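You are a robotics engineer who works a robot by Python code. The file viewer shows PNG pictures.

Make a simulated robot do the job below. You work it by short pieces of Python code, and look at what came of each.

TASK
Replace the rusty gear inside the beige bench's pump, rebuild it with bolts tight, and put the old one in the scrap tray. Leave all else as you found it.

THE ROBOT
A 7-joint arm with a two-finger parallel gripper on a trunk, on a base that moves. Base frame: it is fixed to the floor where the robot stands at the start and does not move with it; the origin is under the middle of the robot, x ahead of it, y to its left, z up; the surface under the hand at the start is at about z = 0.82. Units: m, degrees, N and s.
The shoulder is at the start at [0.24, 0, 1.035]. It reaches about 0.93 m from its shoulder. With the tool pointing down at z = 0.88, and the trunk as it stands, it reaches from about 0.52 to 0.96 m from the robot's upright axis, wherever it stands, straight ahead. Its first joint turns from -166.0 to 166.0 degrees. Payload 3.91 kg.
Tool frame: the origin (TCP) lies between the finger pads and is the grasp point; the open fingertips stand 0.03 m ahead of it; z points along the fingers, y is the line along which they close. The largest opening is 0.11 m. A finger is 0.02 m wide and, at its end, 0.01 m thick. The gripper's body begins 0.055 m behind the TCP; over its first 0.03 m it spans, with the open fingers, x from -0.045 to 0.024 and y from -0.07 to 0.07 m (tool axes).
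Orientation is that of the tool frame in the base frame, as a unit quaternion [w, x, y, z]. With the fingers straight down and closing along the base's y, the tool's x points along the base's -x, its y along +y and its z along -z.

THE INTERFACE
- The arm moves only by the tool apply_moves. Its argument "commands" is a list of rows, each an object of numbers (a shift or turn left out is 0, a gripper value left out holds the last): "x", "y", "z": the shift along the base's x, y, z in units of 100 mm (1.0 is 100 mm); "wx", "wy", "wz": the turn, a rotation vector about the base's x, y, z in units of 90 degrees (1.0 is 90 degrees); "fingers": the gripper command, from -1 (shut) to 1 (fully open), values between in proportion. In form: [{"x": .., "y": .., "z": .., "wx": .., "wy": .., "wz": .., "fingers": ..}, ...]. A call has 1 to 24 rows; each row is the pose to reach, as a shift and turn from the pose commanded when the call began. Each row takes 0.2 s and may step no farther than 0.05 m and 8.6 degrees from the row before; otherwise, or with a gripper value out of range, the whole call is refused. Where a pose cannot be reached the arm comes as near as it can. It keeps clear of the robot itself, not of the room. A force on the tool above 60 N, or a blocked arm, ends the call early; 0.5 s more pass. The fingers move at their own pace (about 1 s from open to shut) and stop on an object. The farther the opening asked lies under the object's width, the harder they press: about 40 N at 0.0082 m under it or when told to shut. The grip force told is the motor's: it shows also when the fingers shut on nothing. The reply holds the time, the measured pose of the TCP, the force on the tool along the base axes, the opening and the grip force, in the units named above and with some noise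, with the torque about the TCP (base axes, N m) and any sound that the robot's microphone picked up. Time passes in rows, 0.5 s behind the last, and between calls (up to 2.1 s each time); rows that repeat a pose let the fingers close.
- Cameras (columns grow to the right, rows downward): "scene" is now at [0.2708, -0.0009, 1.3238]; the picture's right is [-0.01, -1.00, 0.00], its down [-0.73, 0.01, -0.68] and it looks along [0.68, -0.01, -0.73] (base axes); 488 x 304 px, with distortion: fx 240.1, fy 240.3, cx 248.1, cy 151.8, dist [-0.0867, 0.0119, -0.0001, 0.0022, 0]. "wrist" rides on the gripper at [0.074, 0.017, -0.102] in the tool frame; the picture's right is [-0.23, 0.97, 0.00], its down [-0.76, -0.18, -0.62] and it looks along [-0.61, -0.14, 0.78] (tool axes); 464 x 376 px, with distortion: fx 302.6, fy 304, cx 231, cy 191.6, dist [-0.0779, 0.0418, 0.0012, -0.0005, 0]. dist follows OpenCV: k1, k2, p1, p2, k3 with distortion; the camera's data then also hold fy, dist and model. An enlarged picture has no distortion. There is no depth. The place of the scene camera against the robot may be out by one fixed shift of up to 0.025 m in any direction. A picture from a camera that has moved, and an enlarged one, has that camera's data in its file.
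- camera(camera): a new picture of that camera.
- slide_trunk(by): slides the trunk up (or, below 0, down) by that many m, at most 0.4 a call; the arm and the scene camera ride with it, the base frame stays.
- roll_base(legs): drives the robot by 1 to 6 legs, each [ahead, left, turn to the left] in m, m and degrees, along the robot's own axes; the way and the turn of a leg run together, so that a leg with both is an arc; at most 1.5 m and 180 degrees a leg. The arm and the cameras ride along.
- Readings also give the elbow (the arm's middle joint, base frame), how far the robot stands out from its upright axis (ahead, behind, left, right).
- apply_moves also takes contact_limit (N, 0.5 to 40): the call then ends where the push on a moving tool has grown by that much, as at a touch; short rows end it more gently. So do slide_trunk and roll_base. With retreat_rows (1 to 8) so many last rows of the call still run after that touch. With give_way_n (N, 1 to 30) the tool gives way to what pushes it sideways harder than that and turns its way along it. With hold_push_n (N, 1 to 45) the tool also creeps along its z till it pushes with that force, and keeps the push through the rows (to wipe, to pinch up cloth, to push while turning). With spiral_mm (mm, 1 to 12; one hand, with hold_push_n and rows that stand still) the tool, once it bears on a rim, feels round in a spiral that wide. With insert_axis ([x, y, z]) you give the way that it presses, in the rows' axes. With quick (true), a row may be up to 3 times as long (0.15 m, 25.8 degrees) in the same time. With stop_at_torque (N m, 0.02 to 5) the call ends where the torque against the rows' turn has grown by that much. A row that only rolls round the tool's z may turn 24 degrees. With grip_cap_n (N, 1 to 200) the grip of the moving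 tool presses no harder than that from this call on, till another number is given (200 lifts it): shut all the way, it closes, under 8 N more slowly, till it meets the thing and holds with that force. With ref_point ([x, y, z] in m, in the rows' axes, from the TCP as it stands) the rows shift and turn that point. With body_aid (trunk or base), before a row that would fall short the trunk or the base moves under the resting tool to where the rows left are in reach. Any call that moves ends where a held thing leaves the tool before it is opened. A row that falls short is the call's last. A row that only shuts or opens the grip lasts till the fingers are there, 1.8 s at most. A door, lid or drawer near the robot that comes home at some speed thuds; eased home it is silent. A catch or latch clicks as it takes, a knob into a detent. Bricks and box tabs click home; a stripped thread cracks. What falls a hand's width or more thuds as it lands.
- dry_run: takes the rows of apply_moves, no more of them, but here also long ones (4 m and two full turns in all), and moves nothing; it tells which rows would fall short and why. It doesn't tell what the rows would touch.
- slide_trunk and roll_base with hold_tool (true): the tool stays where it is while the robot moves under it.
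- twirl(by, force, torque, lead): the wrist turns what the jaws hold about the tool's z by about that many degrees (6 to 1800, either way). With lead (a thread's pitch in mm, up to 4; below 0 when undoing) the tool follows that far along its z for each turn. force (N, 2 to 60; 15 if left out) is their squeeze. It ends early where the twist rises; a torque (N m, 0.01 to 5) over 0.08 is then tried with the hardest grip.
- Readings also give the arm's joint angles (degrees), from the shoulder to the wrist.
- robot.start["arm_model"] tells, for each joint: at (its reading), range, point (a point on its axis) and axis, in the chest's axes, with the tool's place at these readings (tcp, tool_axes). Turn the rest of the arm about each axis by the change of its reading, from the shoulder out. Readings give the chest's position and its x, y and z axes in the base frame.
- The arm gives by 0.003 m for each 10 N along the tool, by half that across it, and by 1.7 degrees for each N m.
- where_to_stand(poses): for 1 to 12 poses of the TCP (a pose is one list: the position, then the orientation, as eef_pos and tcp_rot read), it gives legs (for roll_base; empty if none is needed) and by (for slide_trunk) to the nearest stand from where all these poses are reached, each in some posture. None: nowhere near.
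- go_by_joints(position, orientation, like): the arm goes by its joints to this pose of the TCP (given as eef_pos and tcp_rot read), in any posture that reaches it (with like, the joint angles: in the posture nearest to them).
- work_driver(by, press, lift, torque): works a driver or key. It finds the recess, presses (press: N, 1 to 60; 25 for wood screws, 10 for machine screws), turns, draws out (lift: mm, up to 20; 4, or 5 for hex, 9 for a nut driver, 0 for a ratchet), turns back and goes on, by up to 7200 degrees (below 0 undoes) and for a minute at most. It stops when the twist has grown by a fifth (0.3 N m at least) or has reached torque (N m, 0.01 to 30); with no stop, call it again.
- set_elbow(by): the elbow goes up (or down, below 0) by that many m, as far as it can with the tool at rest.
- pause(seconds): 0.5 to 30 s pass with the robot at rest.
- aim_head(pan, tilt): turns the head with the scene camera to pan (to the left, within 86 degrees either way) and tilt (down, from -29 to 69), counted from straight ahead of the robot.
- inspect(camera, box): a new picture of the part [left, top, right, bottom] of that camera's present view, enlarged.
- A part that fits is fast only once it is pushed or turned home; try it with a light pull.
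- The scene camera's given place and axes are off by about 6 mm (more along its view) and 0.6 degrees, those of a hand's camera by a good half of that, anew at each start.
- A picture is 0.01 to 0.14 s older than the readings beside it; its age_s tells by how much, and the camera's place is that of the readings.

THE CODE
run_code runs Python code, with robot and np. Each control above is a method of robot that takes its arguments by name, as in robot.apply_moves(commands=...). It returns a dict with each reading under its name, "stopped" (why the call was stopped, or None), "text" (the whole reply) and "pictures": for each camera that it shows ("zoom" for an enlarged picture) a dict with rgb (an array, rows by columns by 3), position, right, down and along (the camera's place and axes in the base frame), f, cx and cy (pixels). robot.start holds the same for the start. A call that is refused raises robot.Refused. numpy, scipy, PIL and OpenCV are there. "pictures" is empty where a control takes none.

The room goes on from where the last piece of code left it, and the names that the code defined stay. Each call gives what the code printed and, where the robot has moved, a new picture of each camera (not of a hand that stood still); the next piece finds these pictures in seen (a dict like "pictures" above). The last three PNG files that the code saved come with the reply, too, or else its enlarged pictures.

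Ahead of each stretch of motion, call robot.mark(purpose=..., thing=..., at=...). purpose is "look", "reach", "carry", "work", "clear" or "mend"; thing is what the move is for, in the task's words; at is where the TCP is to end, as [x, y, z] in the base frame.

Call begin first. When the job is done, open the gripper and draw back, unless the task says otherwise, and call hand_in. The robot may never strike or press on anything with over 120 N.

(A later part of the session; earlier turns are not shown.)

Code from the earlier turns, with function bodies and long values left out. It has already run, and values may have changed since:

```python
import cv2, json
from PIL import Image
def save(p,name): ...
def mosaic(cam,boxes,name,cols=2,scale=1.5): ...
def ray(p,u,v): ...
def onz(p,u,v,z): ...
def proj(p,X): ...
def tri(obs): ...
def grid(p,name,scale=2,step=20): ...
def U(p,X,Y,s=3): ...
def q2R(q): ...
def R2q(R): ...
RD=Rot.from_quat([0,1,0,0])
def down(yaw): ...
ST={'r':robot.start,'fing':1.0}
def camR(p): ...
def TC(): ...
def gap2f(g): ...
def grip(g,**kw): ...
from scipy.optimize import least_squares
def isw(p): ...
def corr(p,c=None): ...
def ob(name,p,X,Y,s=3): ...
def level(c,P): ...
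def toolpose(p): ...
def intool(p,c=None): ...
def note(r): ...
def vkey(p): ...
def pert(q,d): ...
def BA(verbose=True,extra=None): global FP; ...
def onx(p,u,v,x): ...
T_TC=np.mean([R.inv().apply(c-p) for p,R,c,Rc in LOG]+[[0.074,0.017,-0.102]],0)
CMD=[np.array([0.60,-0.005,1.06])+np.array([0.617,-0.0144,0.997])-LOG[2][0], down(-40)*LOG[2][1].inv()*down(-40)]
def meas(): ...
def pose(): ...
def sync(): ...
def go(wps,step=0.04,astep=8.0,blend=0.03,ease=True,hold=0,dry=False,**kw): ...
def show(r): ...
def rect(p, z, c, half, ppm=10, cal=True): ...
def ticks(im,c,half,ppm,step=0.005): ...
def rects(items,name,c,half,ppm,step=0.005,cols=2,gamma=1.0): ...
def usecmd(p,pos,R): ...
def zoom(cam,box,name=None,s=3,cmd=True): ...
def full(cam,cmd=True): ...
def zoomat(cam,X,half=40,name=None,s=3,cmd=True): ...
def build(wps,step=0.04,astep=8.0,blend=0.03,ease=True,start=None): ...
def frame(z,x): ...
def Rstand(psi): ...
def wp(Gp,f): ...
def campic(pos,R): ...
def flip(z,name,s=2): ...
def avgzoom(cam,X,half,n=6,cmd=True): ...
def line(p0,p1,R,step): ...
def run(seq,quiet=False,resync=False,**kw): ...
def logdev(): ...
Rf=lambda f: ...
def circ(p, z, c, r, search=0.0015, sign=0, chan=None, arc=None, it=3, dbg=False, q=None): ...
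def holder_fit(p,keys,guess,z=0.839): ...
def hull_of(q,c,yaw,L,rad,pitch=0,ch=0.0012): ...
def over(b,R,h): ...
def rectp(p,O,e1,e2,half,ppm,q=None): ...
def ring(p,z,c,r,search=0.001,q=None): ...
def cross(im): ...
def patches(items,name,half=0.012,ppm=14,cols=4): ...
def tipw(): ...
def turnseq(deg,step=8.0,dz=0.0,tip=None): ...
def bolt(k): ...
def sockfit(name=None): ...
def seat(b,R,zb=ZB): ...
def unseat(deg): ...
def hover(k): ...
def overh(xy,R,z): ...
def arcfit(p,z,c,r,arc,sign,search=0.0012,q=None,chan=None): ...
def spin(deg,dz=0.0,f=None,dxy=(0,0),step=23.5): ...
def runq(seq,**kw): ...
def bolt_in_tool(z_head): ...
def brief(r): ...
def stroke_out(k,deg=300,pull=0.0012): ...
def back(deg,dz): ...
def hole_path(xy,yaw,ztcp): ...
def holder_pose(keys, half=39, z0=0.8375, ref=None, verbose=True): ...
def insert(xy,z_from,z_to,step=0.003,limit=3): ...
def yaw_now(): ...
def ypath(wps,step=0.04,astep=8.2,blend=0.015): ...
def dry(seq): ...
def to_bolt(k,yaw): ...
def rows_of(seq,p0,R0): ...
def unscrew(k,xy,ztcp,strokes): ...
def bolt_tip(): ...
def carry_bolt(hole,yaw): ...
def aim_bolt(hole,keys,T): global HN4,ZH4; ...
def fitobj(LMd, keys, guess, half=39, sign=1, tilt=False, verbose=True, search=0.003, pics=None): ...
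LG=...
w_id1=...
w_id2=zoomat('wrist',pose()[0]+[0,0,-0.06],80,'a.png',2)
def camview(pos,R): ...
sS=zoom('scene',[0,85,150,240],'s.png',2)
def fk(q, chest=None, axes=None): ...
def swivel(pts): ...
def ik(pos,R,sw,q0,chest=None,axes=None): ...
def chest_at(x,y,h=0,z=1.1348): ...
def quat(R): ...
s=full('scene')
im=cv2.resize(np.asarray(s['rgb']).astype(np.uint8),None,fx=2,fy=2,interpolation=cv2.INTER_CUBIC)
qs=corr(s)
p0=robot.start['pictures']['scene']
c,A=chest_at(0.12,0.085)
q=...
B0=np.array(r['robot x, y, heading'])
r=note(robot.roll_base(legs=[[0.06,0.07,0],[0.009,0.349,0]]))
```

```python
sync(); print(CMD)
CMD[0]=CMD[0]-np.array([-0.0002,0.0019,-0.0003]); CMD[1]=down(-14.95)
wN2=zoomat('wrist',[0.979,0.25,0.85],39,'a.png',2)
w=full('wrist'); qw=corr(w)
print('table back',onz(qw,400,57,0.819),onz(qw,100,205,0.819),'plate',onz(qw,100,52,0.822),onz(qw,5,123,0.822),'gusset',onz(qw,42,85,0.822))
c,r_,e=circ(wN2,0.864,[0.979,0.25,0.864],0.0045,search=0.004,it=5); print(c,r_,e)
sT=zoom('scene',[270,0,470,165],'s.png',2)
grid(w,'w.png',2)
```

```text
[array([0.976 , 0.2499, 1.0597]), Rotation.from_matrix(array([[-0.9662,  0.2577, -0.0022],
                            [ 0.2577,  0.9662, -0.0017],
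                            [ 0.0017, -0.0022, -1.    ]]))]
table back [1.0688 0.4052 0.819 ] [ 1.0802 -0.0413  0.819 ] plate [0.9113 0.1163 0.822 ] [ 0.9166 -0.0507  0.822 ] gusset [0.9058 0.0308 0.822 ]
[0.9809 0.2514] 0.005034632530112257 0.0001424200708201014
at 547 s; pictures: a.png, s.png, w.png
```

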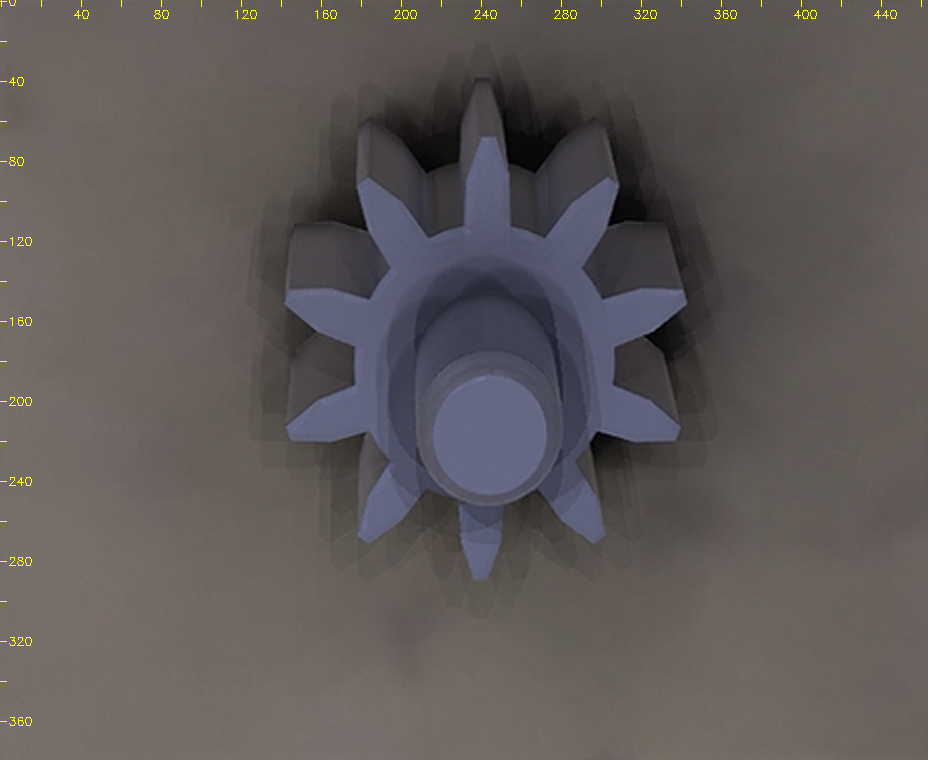

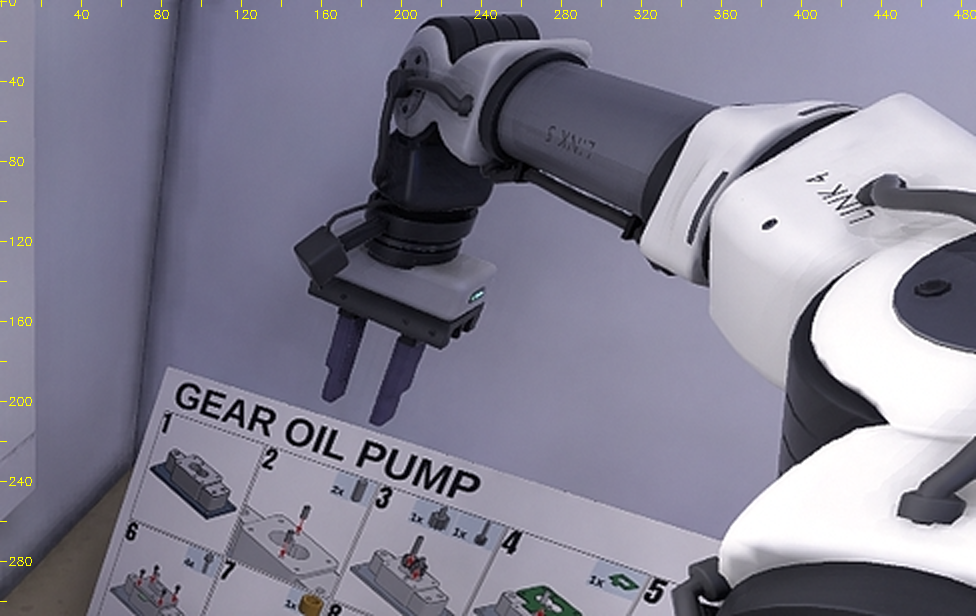

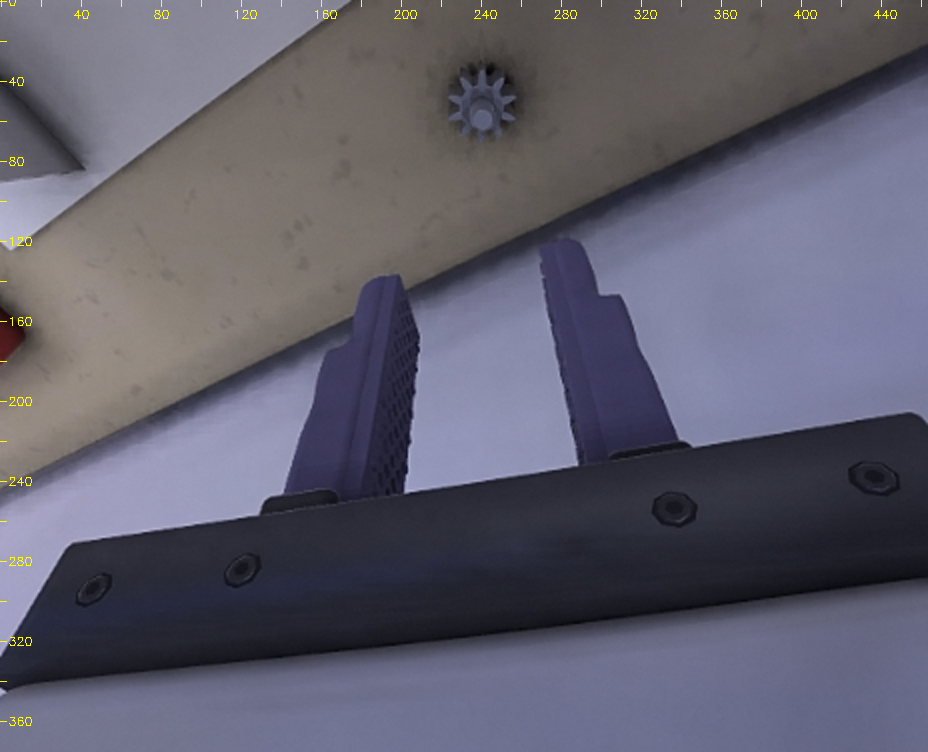

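```python
from scipy.ndimage import map_coordinates, gaussian_filter
def tips_fit(q,tips,z,s=2):
    P_=np.array([onz(*U(q,X,Y,s),z)[:2] for X,Y in tips]); 
    f=least_squares(lambda v:np.linalg.norm(P_-v[:2],axis=1)-v[2],np.r_[P_.mean(0),0.0176]).x
    a=np.degrees(np.arctan2(P_[:,1]-f[1],P_[:,0]-f[0])); ph=np.degrees(np.angle(np.mean(np.exp(1j*np.radians(a*10)))))/10
    return f,ph,a.round(1)
q=corr(wN2)
print(tips_fit(q,[(488,137),(615,181),(685,298),(678,433),(598,540),(480,579),(364,538),(289,433),(286,297),(363,181)],0.8435))
print(tri([U(qs,375,97,2),U(corr(sT),168,367,2)]))
print(tri([U(qs,601,158,2),U(corr(sS),397,60,2)]))
# camera housing and forearm underside in the scene view
qT=corr(sT); im=cv2.resize(np.asarray(sT['rgb']).astype(np.uint8),None,fx=2,fy=2,interpolation=cv2.INTER_CUBIC)
pts,axs,tp,tR,Ts=fk(ST['r']['joint angles']); p,R=pose()
def circ3(c,n,rad,col):
    n=n/np.linalg.norm(n); u=np.cross(n,[0.3,0.2,0.9]); u/=np.linalg.norm(u); v=np.cross(n,u); th=np.linspace(0,2*np.pi,60)[:,None]
    cv2.polylines(im,[((proj(qT,c+rad*(u*np.cos(th)+v*np.sin(th)))+.5)*2-.5).astype(np.int32)],True,col,1)
n=(pts[4]-pts[5])/np.linalg.norm(pts[4]-pts[5])
for d_ in (0.06,0.11,0.16): circ3(pts[5]+n*d_,n,0.04,(255,0,0))
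cc=p+R.apply(T_TC); circ3(cc,cc-qT['position'],0.02,(0,255,0))
Image.fromarray(im).save('s.png')
```

```text
(array([0.9804, 0.252 , 0.0178]), np.float64(8.156721033950657), array([ 152.5,  115.9,   79.8,   44.2,    7.7,  -28. ,  -63.7,  -99.7, -135.5, -171.8]))
(array([0.8629, 0.3688, 1.081 ]), [1.25, 1.25])
(array([ 0.8934, -0.043 ,  1.0728]), [2.13, 2.13])
at 547 s; pictures: s.png
```

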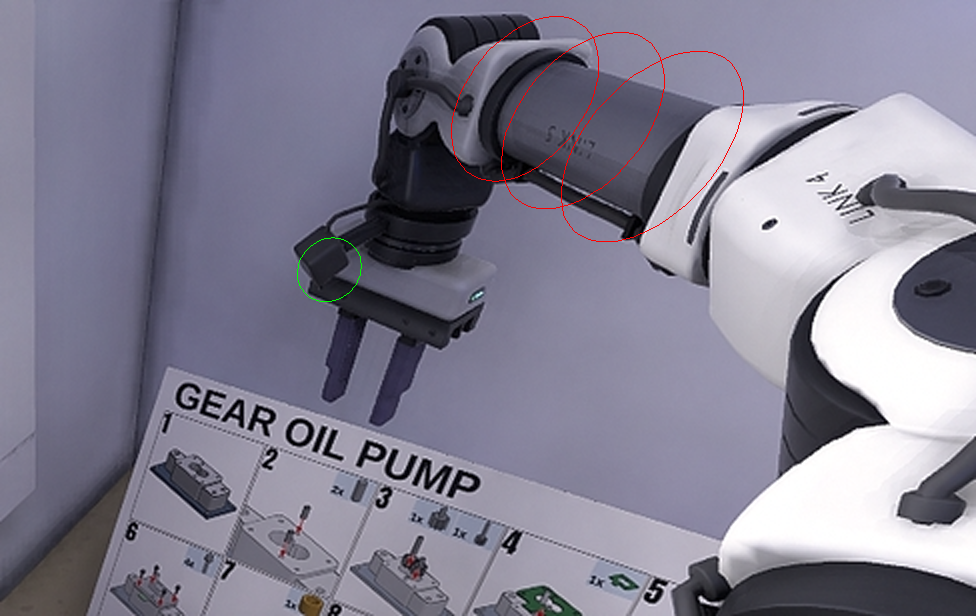

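```python
def edge_gap(q):
    P_=fk(q)[0]; L=P_[3]+0*P_[3]; L=P_[4]+(P_[5]-P_[4])*np.linspace(0,1,200)[:,None]
    return np.hypot(L[:,0]-(0.876-0.025*(L[:,1]+0.054)),L[:,2]-1.083).min()
R=down(-13); p=pose()[0]
sq=build([([0.984,0.252,1.0],R,0.028),([0.9805,0.252,0.925],R,0.028)],0.03,8.0,0.03)
if dry(sq):
    r=run(sq,contact_limit=10); print(r['joint angles'],r['elbow'],swivel(fk(r['joint angles'])[0]),edge_gap(r['joint angles']))
    if not r['stopped']:
        qq,P_,e=ik(*pose(),35,np.array(r['joint angles'])); print(qq.round(0),P_[3])
        r=note(robot.set_elbow(by=float(P_[3][2]-r['elbow'][2]))); show(r); print(r['joint angles'],r['elbow'],swivel(fk(r['joint angles'])[0]),edge_gap(r['joint angles']))
        wN3=zoomat('wrist',[0.9805,0.252,0.85],50,'a.png',2)
        print(circ(wN3,0.864,[0.9805,0.252,0.864],0.005,search=0.003,it=5))
```

```text
6 rows: every row is in reach
t 552.6 p [0.9813 0.2547 0.924 ] ypr [-12.86   0.04  -0.34] dev [ 0.8  2.7 -1. ] [-0.34  0.04  0.14] F [0.5, 0.3, 1.0] T [-0.02, -0.01, -0.02] gap 0.0279 0.0
   | joints allow a turn about the tool's z of: [300.0, -50.0]
[15.6, 101.9, -110.0, 65.4, -70.5, 77.6, -121.5] [0.7108, 0.027, 1.1983] 66.87080184924334 0.07797619549874082
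[   6.  116. -140.   66.  -40.   63. -132.] [0.6947 0.0787 1.2685]
t 553.9 p [0.9816 0.2546 0.9244] ypr [-12.86   0.03  -0.23] dev [ 1.1  2.6 -0.6] [-0.23  0.03  0.14] F [-0.3, 0.3, 0.0] T [0.01, 0.0, 0.01] gap 0.0279 0.1
[6.2, 115.2, -138.3, 65.4, -42.1, 64.3, -130.8] [0.6946, 0.0751, 1.2626] 37.03587745524792 0.09740840924849088
(array([0.9791, 0.2515]), np.float64(0.005968904044613781), 2.1513423750372813e-05)
at 554 s; pictures: scene, wrist, a.png
```

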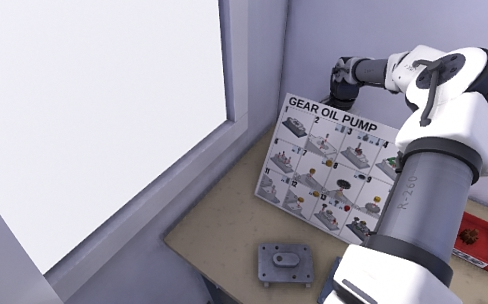

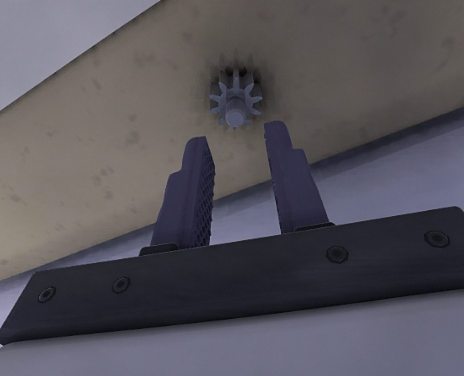

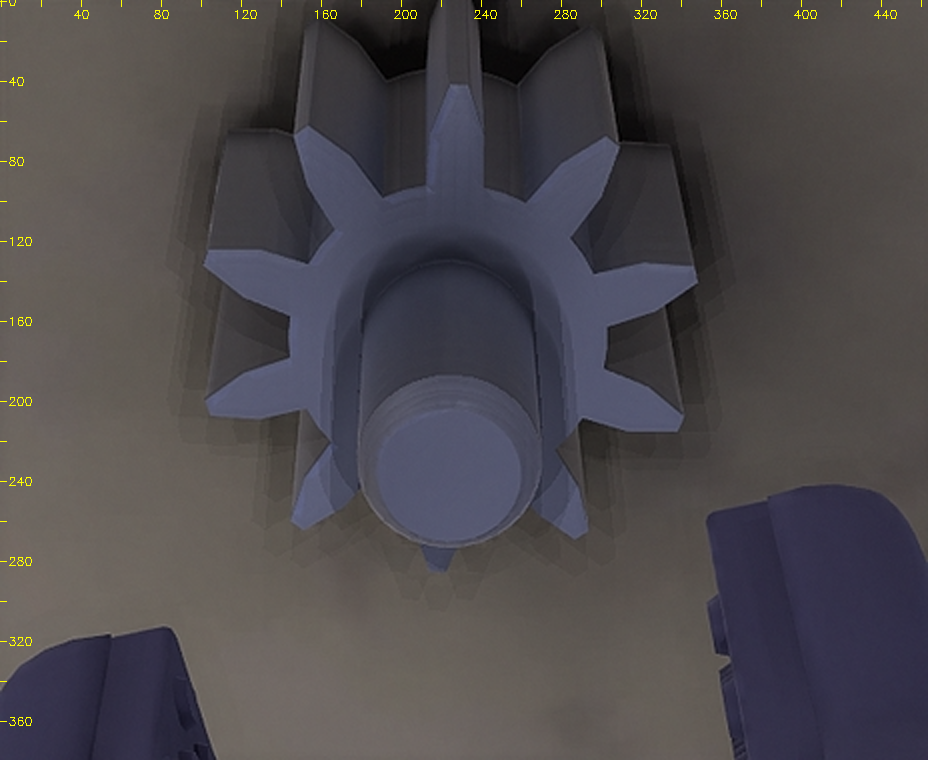

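```python
q=corr(wN3)
tips=[(458,85),(612,141),(695,274),(681,423),(581,535),(438,571),(297,524),(208,407),(206,258),(302,130)]
for zz in (0.843,0.8435,0.844): print(zz,tips_fit(q,tips,zz)[:2])
print('stub top',tri([U(corr(wN2),490,435,2),U(q,448,475,2)]),[onz(*U(q,448,475,2),z_).round(4) for z_ in (0.863,0.864)])
f,ph,_=tips_fit(q,tips,0.8435); NG=f[:2]
p,R=pose()
r=run(line(p,np.r_[NG,0.90],R,0.008)+line(np.r_[NG,0.90],np.r_[NG,0.8785],R,0.005),contact_limit=4)
print(r['joint angles'],r['elbow'],swivel(fk(r['joint angles'])[0]),edge_gap(r['joint angles']))
wN4=zoomat('wrist',np.r_[NG,0.85],55,'a.png',2)
```

```text
0.843 (array([0.9798, 0.2512, 0.0178]), np.float64(8.244613600294587))
0.8435 (array([0.9796, 0.2513, 0.0178]), np.float64(8.244613600294523))
0.844 (array([0.9794, 0.2514, 0.0177]), np.float64(8.244613600294489))
stub top (array([0.9805, 0.2514, 0.8632]), [0.53, 0.53]) [array([0.9803, 0.2508, 0.863 ]), array([0.9799, 0.251 , 0.864 ])]
t 556.4 p [0.9804 0.2536 0.878 ] ypr [-12.86   0.04  -0.34] dev [ 0.7  2.3 -0.5] [-0.34  0.04  0.14] F [-0.8, -0.5, -0.3] T [-0.04, -0.01, 0.05] gap 0.0279 0.1
   | joints allow a turn about the tool's z of: [300.0, -50.0]
[11.4, 105.1, -125.3, 65.1, -59.2, 67.0, -124.6] [0.7116, 0.0475, 1.2071] 52.25095520373361 0.05467678558073765
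at 556 s; pictures: scene, wrist, a.png
```

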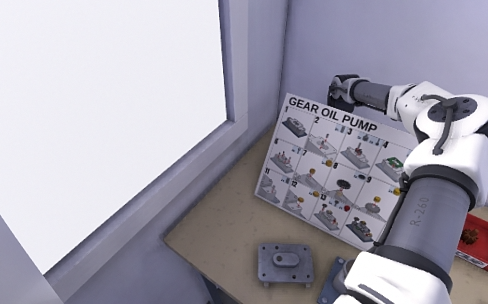

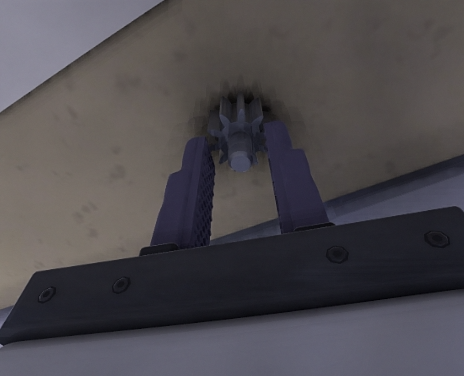

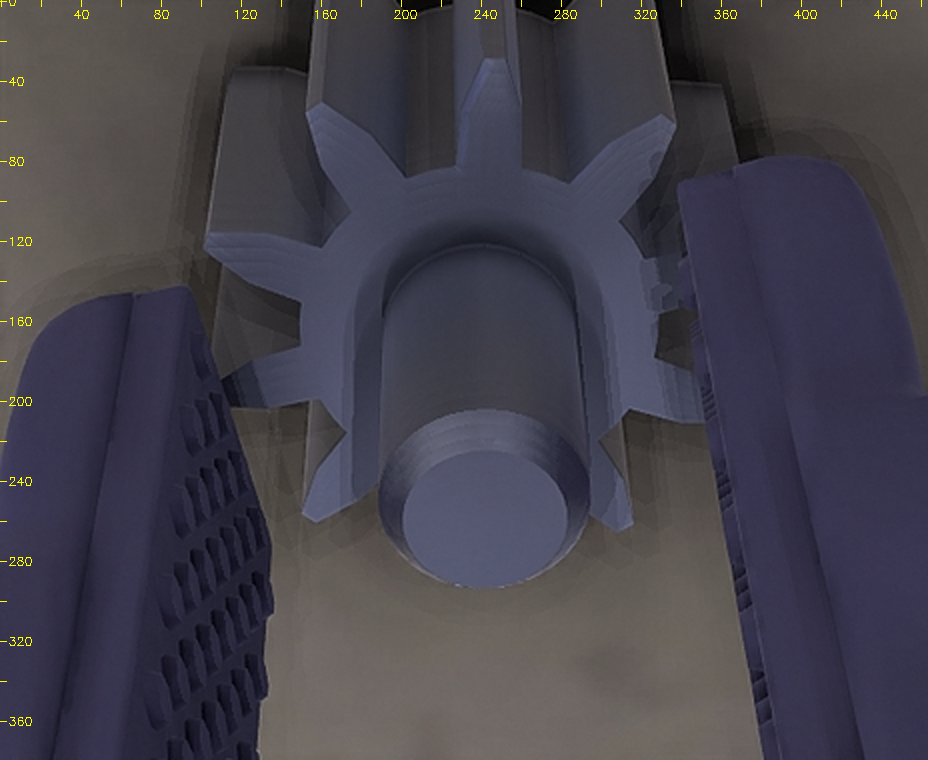

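```python
r=grip(0.0)
robot.mark(purpose="carry",thing="new gear to the pump",at=[0.6139,-0.0452,0.9235])
if r['finger_gap']>0.009:
    p,R=pose()
    r=run(build([([0.984,0.2513,0.95],R,None),([0.982,0.2513,1.06],R,None)],0.03,8.0,0.03),contact_limit=10)
    print(r['joint angles'],r['elbow'],edge_gap(r['joint angles']))
    wN5=zoomat('wrist',pose()[0]+[0,0,-0.035],55,'a.png',2)
```

```text
t 557.1 p [0.9804 0.2535 0.878 ] ypr [-12.86   0.04  -0.34] dev [ 0.7  2.2 -0.5] [-0.34  0.04  0.14] F [0.0, 0.2, 0.1] T [0.01, 0.01, 0.0] gap 0.0112 39.9
   | mean force: [0.27, 0.23, 0.16] | joints allow a turn about the tool's z of: [300.0, -50.0]
t 564.9 p [0.9815 0.2536 1.06  ] ypr [-12.86   0.04  -0.34] dev [-0.5  2.3 -0. ] [-0.34  0.04  0.14] F [-0.2, 0.7, -1.5] T [0.01, -0.01, 0.0] gap 0.0112 40.0
   | joints allow a turn about the tool's z of: [300.0, -50.0]
[14.5, 113.0, -107.4, 60.3, -61.6, 87.7, -125.4] [0.6933, 0.0379, 1.2642] 0.18855764308023495
at 565 s; pictures: scene, wrist, a.png
```

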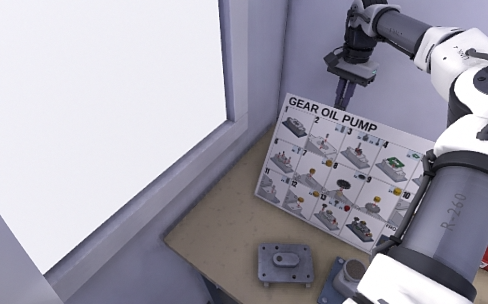

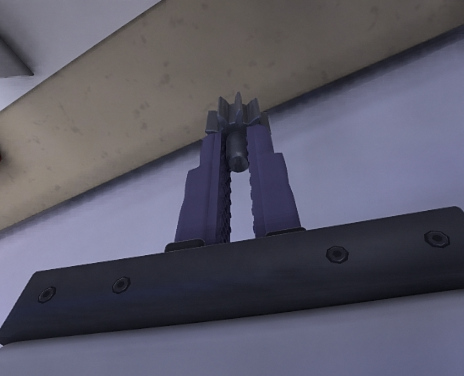

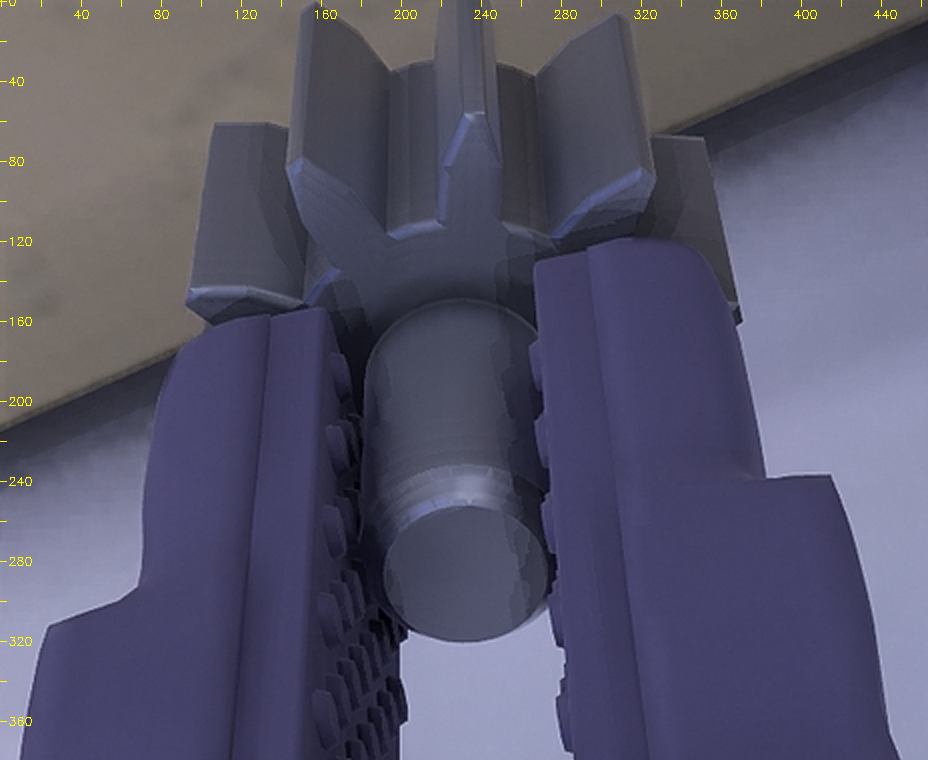

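```python
r=note(robot.roll_base(legs=[[-0.008,-0.349,0],[-0.058,-0.069,0]])); print(r['text'])
sync(); CMD[0]=CMD[0]-np.array([-0.0002,0.0021,-0.0002]); print(CMD[0],(CMD[1]*RD.inv()).as_euler('zyx',degrees=True))
ca=np.array(r['chest axes']); hd=np.degrees(np.arctan2(ca[0][1],ca[0][0])); print(hd)
CMD[1]=down(-13+hd-0.08)
```

```text
clock: 569.4
eef_pos: [0.9159, -0.1629, 1.06]
tcp_rot: [0.0, 0.111, 0.994, -0.003]
force: [0.6, 0.6, -1.5]
ft_torque: [-0.04, 0.02, 0.0]
finger_gap: 0.0112
finger_force: 39.7
joint angles: [14.5, 113.0, -107.4, 60.3, -61.6, 87.6, -125.4]
elbow: [0.6313, -0.3787, 1.2641]
trunk travel left (down, up): [-0.649, 0.034]
robot x, y, heading: [0.0495, -0.3304, 0.2]
stands out: [0.915, 0.34, 0.34, 0.34]
chest position: [0.1936, -0.3276, 1.1333]
chest axes: [[1.0, 0.0029, -0.0004], [-0.0029, 1.0, -0.0002], [0.0004, 0.0002, 1.0]]
head pan, tilt: [34.9, 45.0]
[ 0.9163 -0.1647  1.0602] [-12.7435   0.0381  -0.3416]
0.16615729479470026
at 569 s; pictures: scene, wrist
```

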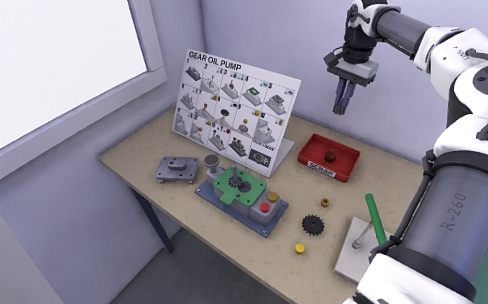

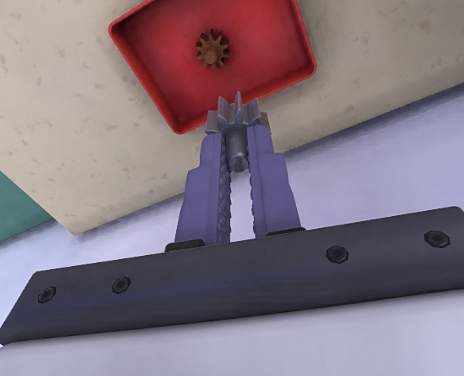

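```python
sq=build([([0.76,-0.17,1.06],down(-32),None),([0.625,-0.075,1.04],down(-57),None),([0.6139,-0.0452,1.02],down(-60),None)],0.04,8.0,0.03)
if dry(sq):
    r=run(sq); print(r['joint angles'],r['elbow']); DEV=[]; logdev()
    print(LG)
    w=full('wrist'); grid(w,'w.png',2)
```

```text
10 rows: every row is in reach
t 571.9 p [ 0.613  -0.0429  1.019 ] ypr [-60.     0.16  -0.04] dev [-0.9  2.3 -1. ] [-0.04  0.16 -0.  ] F [-0.3, 0.2, -0.8] T [-0.01, 0.0, 0.03] gap 0.0112 39.5
   | joints allow a turn about the tool's z of: [200.0, -150.0]
[18.7, 106.8, -86.3, 116.8, -73.1, 85.7, -21.9] [0.6302, -0.4044, 1.2395]
  mean dev n=1 [-0.87  2.34 -0.96] [0.16 0.04 0.  ]
{'gFR': (-0.031, -0.049, 0.891, 0.0036, 1, [-0.5, 1, -0.5]), 'gBL': (0.031, 0.049, 0.891, 0.0036, 1, [-0.5, 1, -0.5]), 'gFL': (-0.031, 0.049, 0.891, 0.0036, 1, [-0.5, 1, -0.5]), 'gBR': (0.031, -0.049, 0.891, 0.0036, 1, [-0.5, 1, -0.5])}
at 572 s; pictures: scene, wrist, w.png
```

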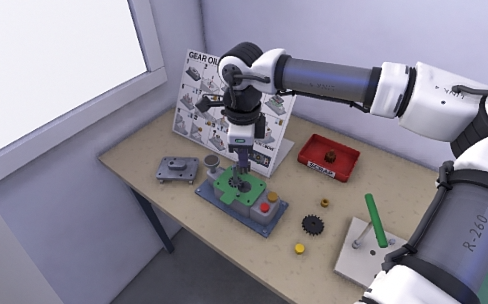

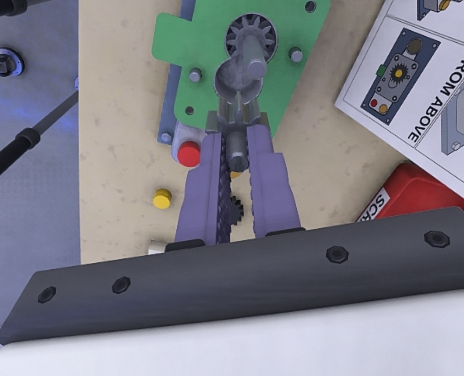

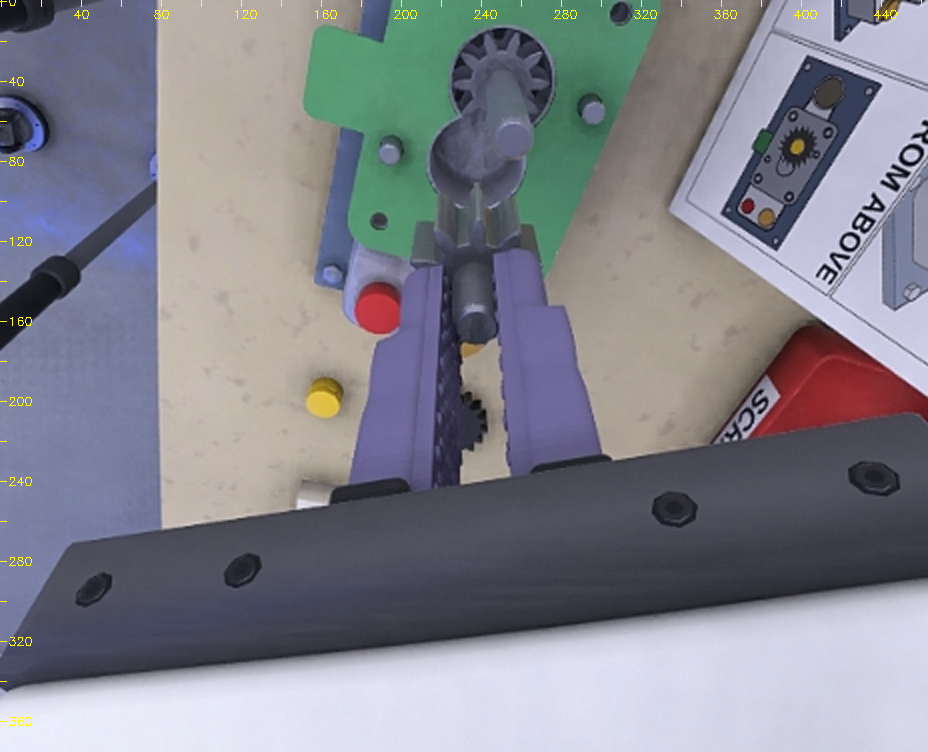

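```python
g_=fitobj(LG,['gFR','gBL'],[0.6139,-0.030,0,0.1])
wP=avgzoom('wrist',[0.6139,-0.030,0.89],55,n=4); grid(wP,'a.png',2)
wH=avgzoom('wrist',pose()[0]+[0,0,-0.04],50,n=4)
def rectT(w,z,half=0.024,ppm=18):
    return rect(w,z,[0,0],half,ppm,q=intool(w))
try:
    Image.fromarray(np.hstack([rectT(w_id2,0.0349),rectT(wH,0.0349)])).save('b.png')
except Exception as e: print(e)
```

```text
   gFR [ 1.57 -0.71] 7.51 0.024
   gBL [ 1.6  -0.38] 7.5 0.025
  fit [ 0.6154 -0.0304  0.0006  0.173 ] rms 0.007
rect() got an unexpected keyword argument 'q'
at 572 s; pictures: a.png
```

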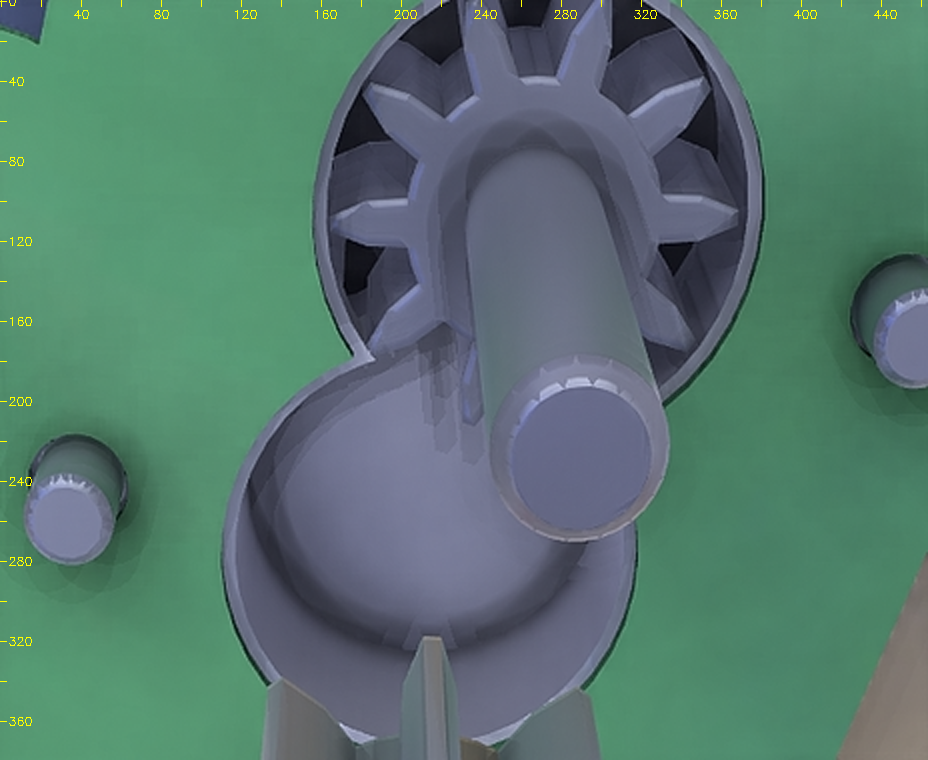

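```python
def rq(w,q,z,c,half,ppm,tool=False):
    n=int(2*half*1000*ppm); t=(np.arange(n)-(n-1)/2)/ppm/1000
    A,B=np.meshgrid(t,t)
    X=np.stack([c[0]-B,c[1]+(A if tool else -A),np.full(A.shape,z)],-1); uv=proj(q,X.reshape(-1,3)).reshape(n,n,2).astype(np.float32)
    return np.clip(cv2.remap(np.asarray(w['rgb'],np.float32),uv[...,0],uv[...,1],cv2.INTER_CUBIC),0,255).astype(np.uint8)
def outline(ph,c=(0,0),s=1):
    prof=[(0.0110,-0.00195),(0.0147,-0.00185),(0.0177,-0.00055),(0.0177,0.00055),(0.0147,0.00185),(0.0110,0.00195)]
    o=[]
    for k in range(10):
        a=np.radians(ph+36*k); o+=[(c[0]+x*np.cos(a)-y*np.sin(a),c[1]+x*np.sin(a)+y*np.cos(a)) for x,y in prof]
    return np.array(o)
def draw(im,pts,c,ppm,col,tool=False):
    n=im.shape[0]; u=(n-1)/2+(pts[:,1]-c[1])*ppm*1000*(1 if tool else -1); v=(n-1)/2-(pts[:,0]-c[0])*ppm*1000
    cv2.polylines(im,[(np.c_[u,v]*16).astype(np.int32)],True,col,1,cv2.LINE_AA,4); return im
def gam(im,g=0.6): return (255*(im/255.)**g).astype(np.uint8)
ims=[]
for w_ in (w_id2,wH):
    row=[]
    for z_ in (0.0349,0.0594):
        im=gam(rq(w_,intool(w_),z_,[0.002,0],0.022,11,True)); draw(im,outline(11.4),[0.002,0],11,(0,255,0),True); row.append(im)
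    ims.append(np.hstack(row))
Image.fromarray(np.vstack(ims)).save('b.png')
q=corr(wP)
print(tips_fit(q,[(367,94),(335,225),(372,348),(472,420),(688,345),(735,212),(706,84)],0.889))
C=np.array([0.6154,-0.0304]); im=rq(wP,q,0.889,C,0.038,12); f,ph,_=tips_fit(q,[(367,94),(335,225),(372,348),(472,420),(688,345),(735,212),(706,84)],0.889)
draw(im,outline(ph,f[:2]),C,12,(255,255,0)); draw(im,outline(0.6,C+[0,-0.015]),C,12,(255,0,0)); Image.fromarray(im).save('a.png')
```

```text
(array([ 0.6154, -0.0155,  0.0175]), np.float64(-17.59619939071329), array([ 163.4, -161.5, -126.2,  -89.5,  -18.7,   19.3,   53.9]))
at 572 s; pictures: b.png, a.png
```

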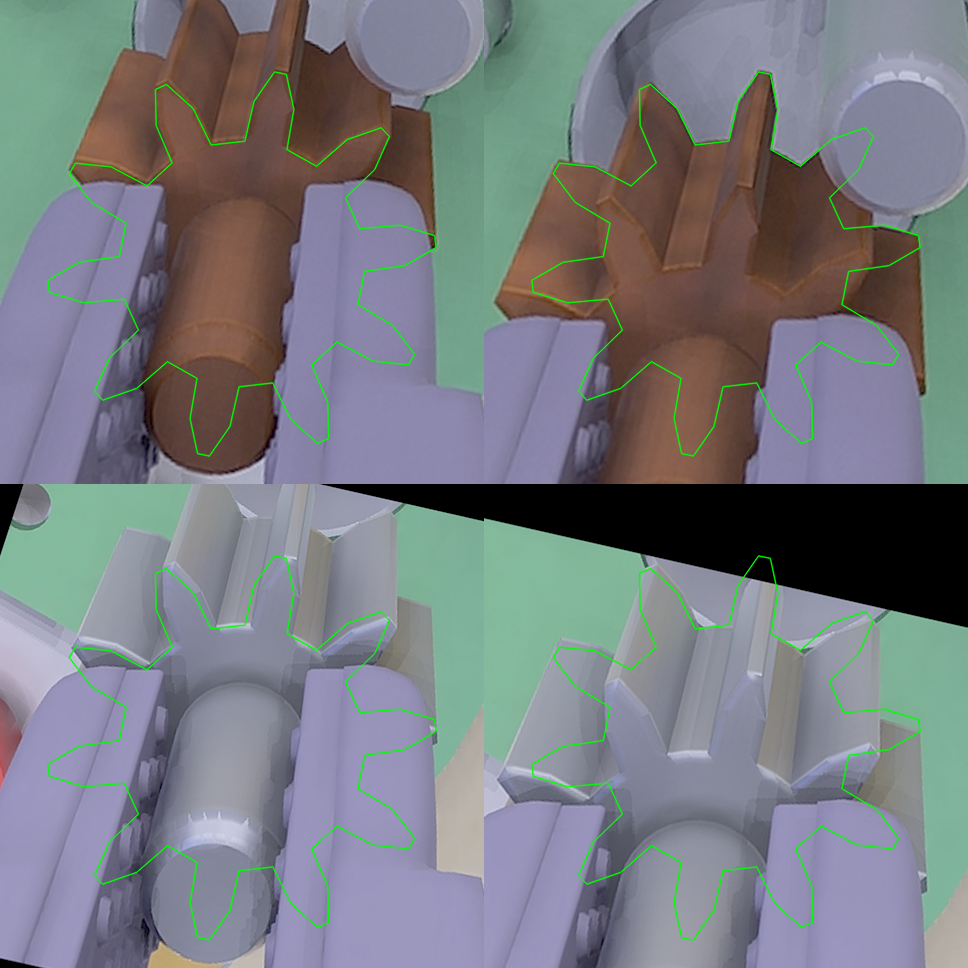

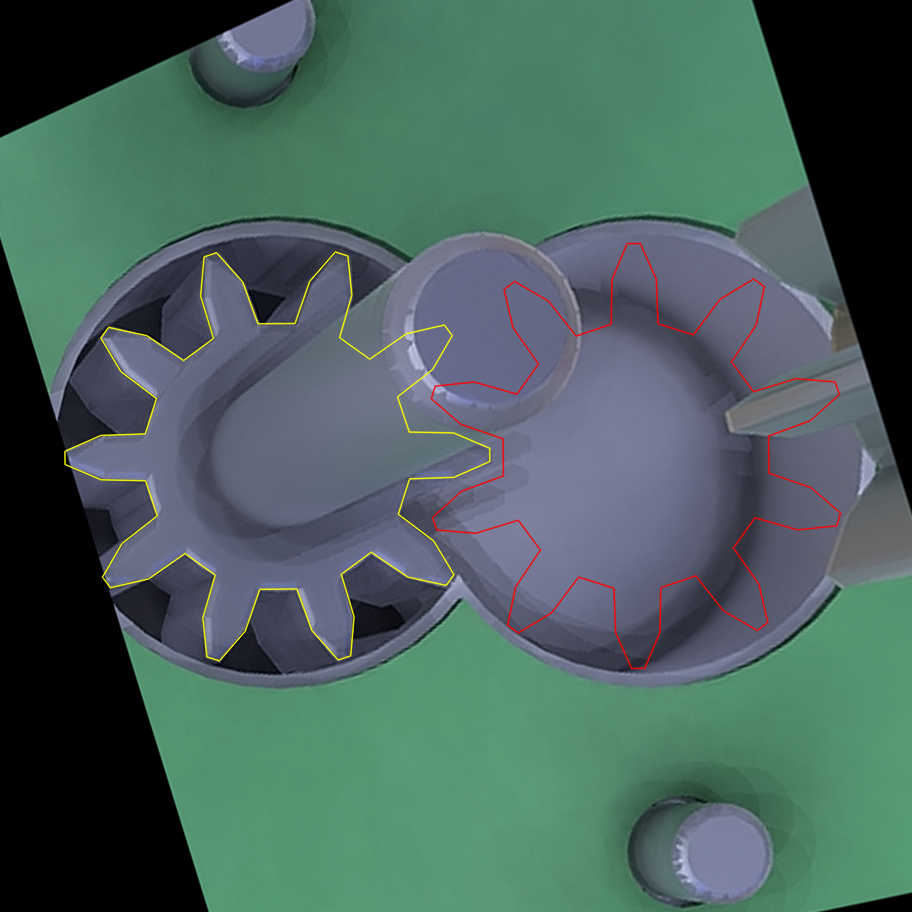

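```python
wH=avgzoom('wrist',pose()[0]+[0,0,-0.055],62,n=4)
def gearfit(w,q,z,g0,teeth,search=(0.0012,3)):
    # edge score along flanks and tips of the chosen teeth
    G=gaussian_filter(np.sqrt(np.asarray(w['rgb'],float)),(0.7,0.7,0))
    prof=np.array([(0.0115,-0.00194),(0.0147,-0.00185),(0.0177,-0.00055),(0.0177,0.00055),(0.0147,0.00185),(0.0115,0.00194)])
    def pts(g):
        P_=[];N=[]
        for k,segs in teeth:
            a=np.radians(g[2]+36*k); M=np.array([[np.cos(a),-np.sin(a)],[np.sin(a),np.cos(a)]])
            for i in segs:
                d=prof[i+1]-prof[i]; n=np.array([d[1],-d[0]])/np.linalg.norm(d)
                for t in np.linspace(0.1,0.9,6): P_.append(M@(prof[i]+d*t)+g[:2]); N.append(M@n)
        return np.array(P_),np.array(N)
    def sc(g):
        P_,N=pts(np.array(g)); v=[]
        for s_ in (-1,1):
            uv=proj(q,np.c_[P_+s_*N*0.00018,np.full(len(P_),z)]); v.append(np.stack([map_coordinates(G[...,c],[uv[:,1],uv[:,0]],order=1,mode='nearest') for c in range(3)],1))
        return np.mean(np.sqrt(np.linalg.norm(v[0]-v[1],axis=1)))
    g=np.array(g0,float); s1,s2=search
    for n in (9,7,7):
        g=np.array(max(((g[0]+a,g[1]+b,g[2]+c) for a in np.linspace(-s1,s1,n) for b in np.linspace(-s1,s1,n) for c in np.linspace(-s2,s2,n)),key=sc)); s1/=3.5; s2/=3.5
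    return g
ALL=[0,1,2,3,4]
top=[(0,ALL),(-1,ALL),(1,[0,1,2]),(-2,[2,3,4])]; bot=[(0,ALL),(-1,[2,3,4]),(-2,[3,4]),(2,[0,1])]
ims=[]
for w_ in (w_id2,wH):
    row=[]
    for z_,te in ((0.0349,top),(0.0594,bot)):
        g=gearfit(w_,intool(w_),z_,[0.0003,0.0002,12.5],te); print((g*[1000,1000,1]).round(2))
        im=gam(rq(w_,intool(w_),z_,[0.006,0],0.0195,12.5,True)); draw(im,outline(g[2],g[:2]),[0.006,0],12.5,(0,255,0),True); row.append(im)
    ims.append(np.hstack(row))
Image.fromarray(np.vstack(ims)).save('b.png')
```

```text
[ 0.3   0.05 11.29]
[ 0.08 -0.1  11.87]
[ 0.23 -0.13 14.63]
[ 0.08 -0.25 14.65]
at 572 s; pictures: b.png
```

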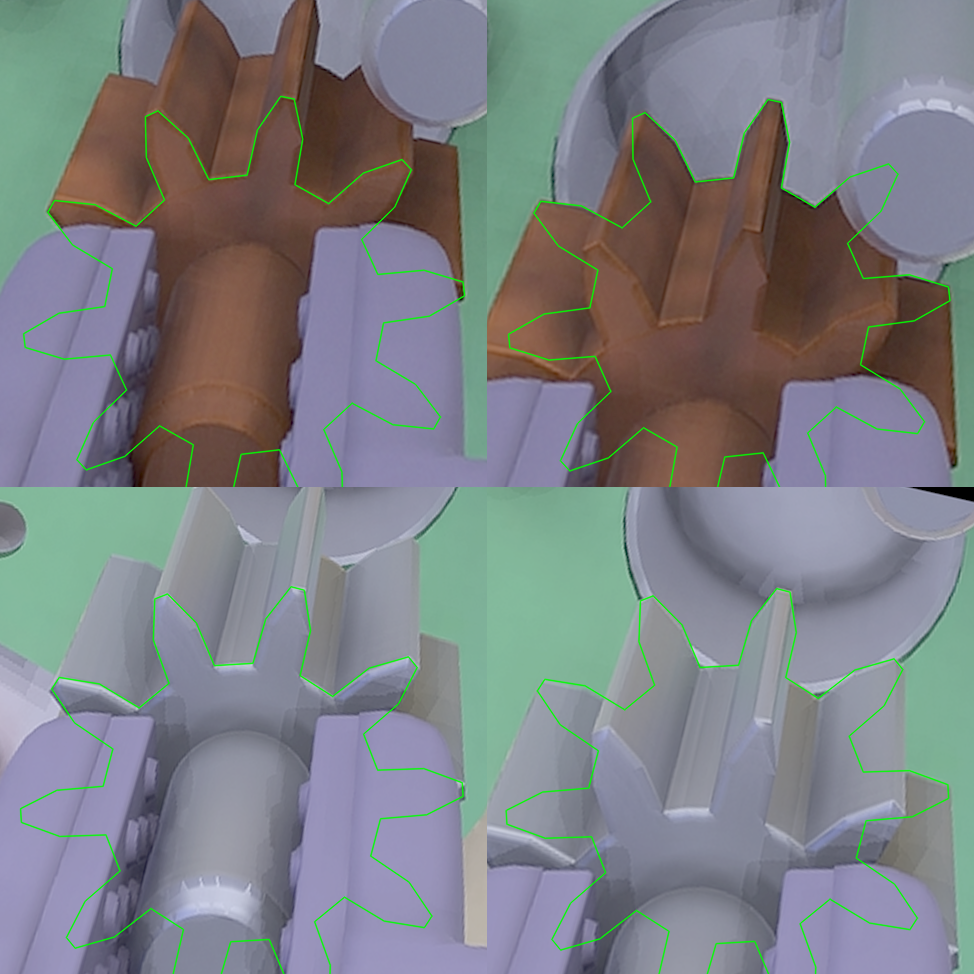

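```python
R=down(-58); xy=np.array([0.6154,-0.0455])
r=run(build([(np.r_[xy,1.0],R,None),(np.r_[xy,0.956],R,None)],0.02,8.0,0.01)); logdev()
wQ=avgzoom('wrist',pose()[0]+[0,0,-0.04],80,n=4)
def feats(w,dx=(0,0)):
    out={}
    c,r_,e=circ(w,0.891,[0.6139-0.031+dx[0],-0.030-0.049+dx[1],0.891],0.0036,search=0.002,sign=1,chan=[-0.5,1,-0.5],it=5); out['gFR']=c
    c,s_=arcfit(w,0.892,[0.6139+dx[0],-0.045+dx[1]],0.0196,[(128,205)],1,search=0.0012,chan=[-0.5,1,-0.5]); out['rim']=c
    c,s_=ring(w,0.902,[0.6139-0.033+dx[0],-0.030-0.0184+dx[1]],0.0034,search=0.002); out['dowel']=c
    c,s_=ring(w,0.955,[0.6139+dx[0],-0.0147+dx[1]],0.0048,search=0.002); out['shaft']=c
    return out
fa=feats(w_id1); fb=feats(wQ,(0.0015,-0.0003))
for k in fa: print(k,fa[k].round(5),fb[k].round(5),((fb[k]-fa[k])*1000).round(2))
a=rq(w_id1,corr(w_id1),0.892,[0.6139-0.010,-0.0452-0.005],0.035,7); b=rq(wQ,corr(wQ),0.892,xy+[-0.010,-0.005],0.035,7)
Image.fromarray(np.vstack([np.hstack([a,b]),np.hstack([((a.astype(int)+b)//2).astype(np.uint8),np.clip(np.abs(a.astype(int)-b)*3,0,255).astype(np.uint8)])])).save('a.png')
```

```text
t 573.3 p [ 0.615  -0.0431  0.9547] ypr [-57.9    0.16  -0.04] dev [-0.4  2.4 -1.3] [-0.04  0.16  0.1 ] F [-0.5, -0.1, -2.7] T [-0.02, -0.01, -0.03] gap 0.0112 40.2
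   | joints allow a turn about the tool's z of: [200.0, -150.0]
  mean dev n=2 [-0.61  2.36 -1.14] [ 0.16  0.04 -0.05]
gFR [ 0.5832 -0.0789] [ 0.5839 -0.0802] [ 0.75 -1.26]
rim [ 0.6144 -0.0447] [ 0.6152 -0.0458] [ 0.84 -1.14]
dowel [ 0.5806 -0.0473] [ 0.5813 -0.0485] [ 0.73 -1.16]
shaft [ 0.6148 -0.015 ] [ 0.6157 -0.016 ] [ 0.96 -1.04]
at 573 s; pictures: scene, wrist, a.png
```

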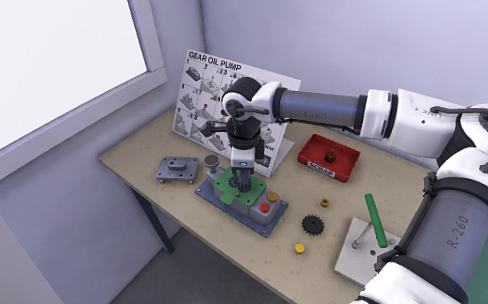

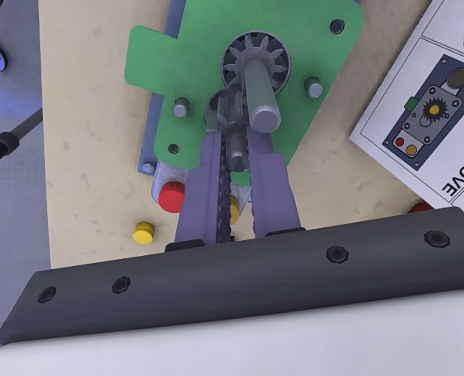

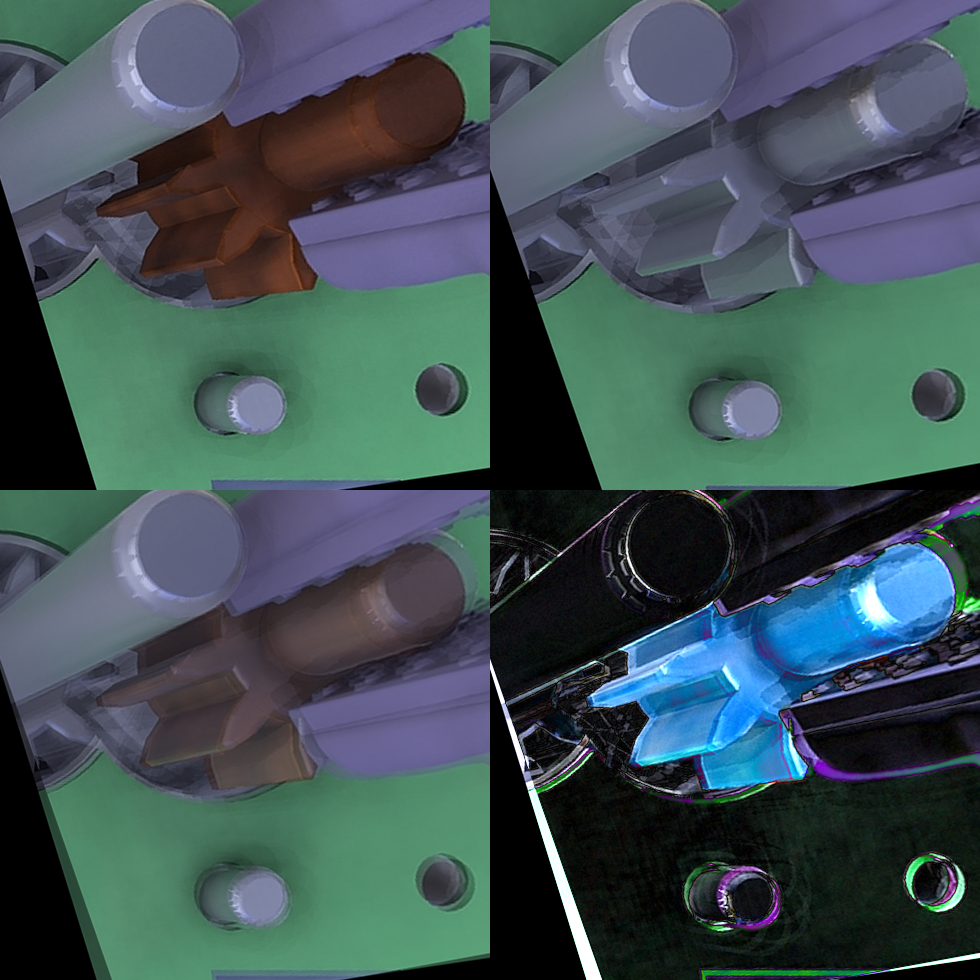

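```python
xy=np.array([0.6149,-0.0459])
r=insert(xy,0.956,0.9225,step=0.0025,limit=3); print(pose()[0])
w=zoomat('wrist',pose()[0]+[0,0,-0.04],70,'a.png',2)
```

```text
t 576.6 p [ 0.6148 -0.0433  0.9226] ypr [-57.9    0.16  -0.04] dev [-0.1  2.6  0.1] [-0.04  0.16  0.1 ] F [-0.5, -0.6, 1.4] T [0.0, 0.02, 0.03] gap 0.0112 40.0
   | joints allow a turn about the tool's z of: [200.0, -150.0]
[ 0.6149 -0.0459  0.9225]
at 577 s; pictures: scene, wrist, a.png
```

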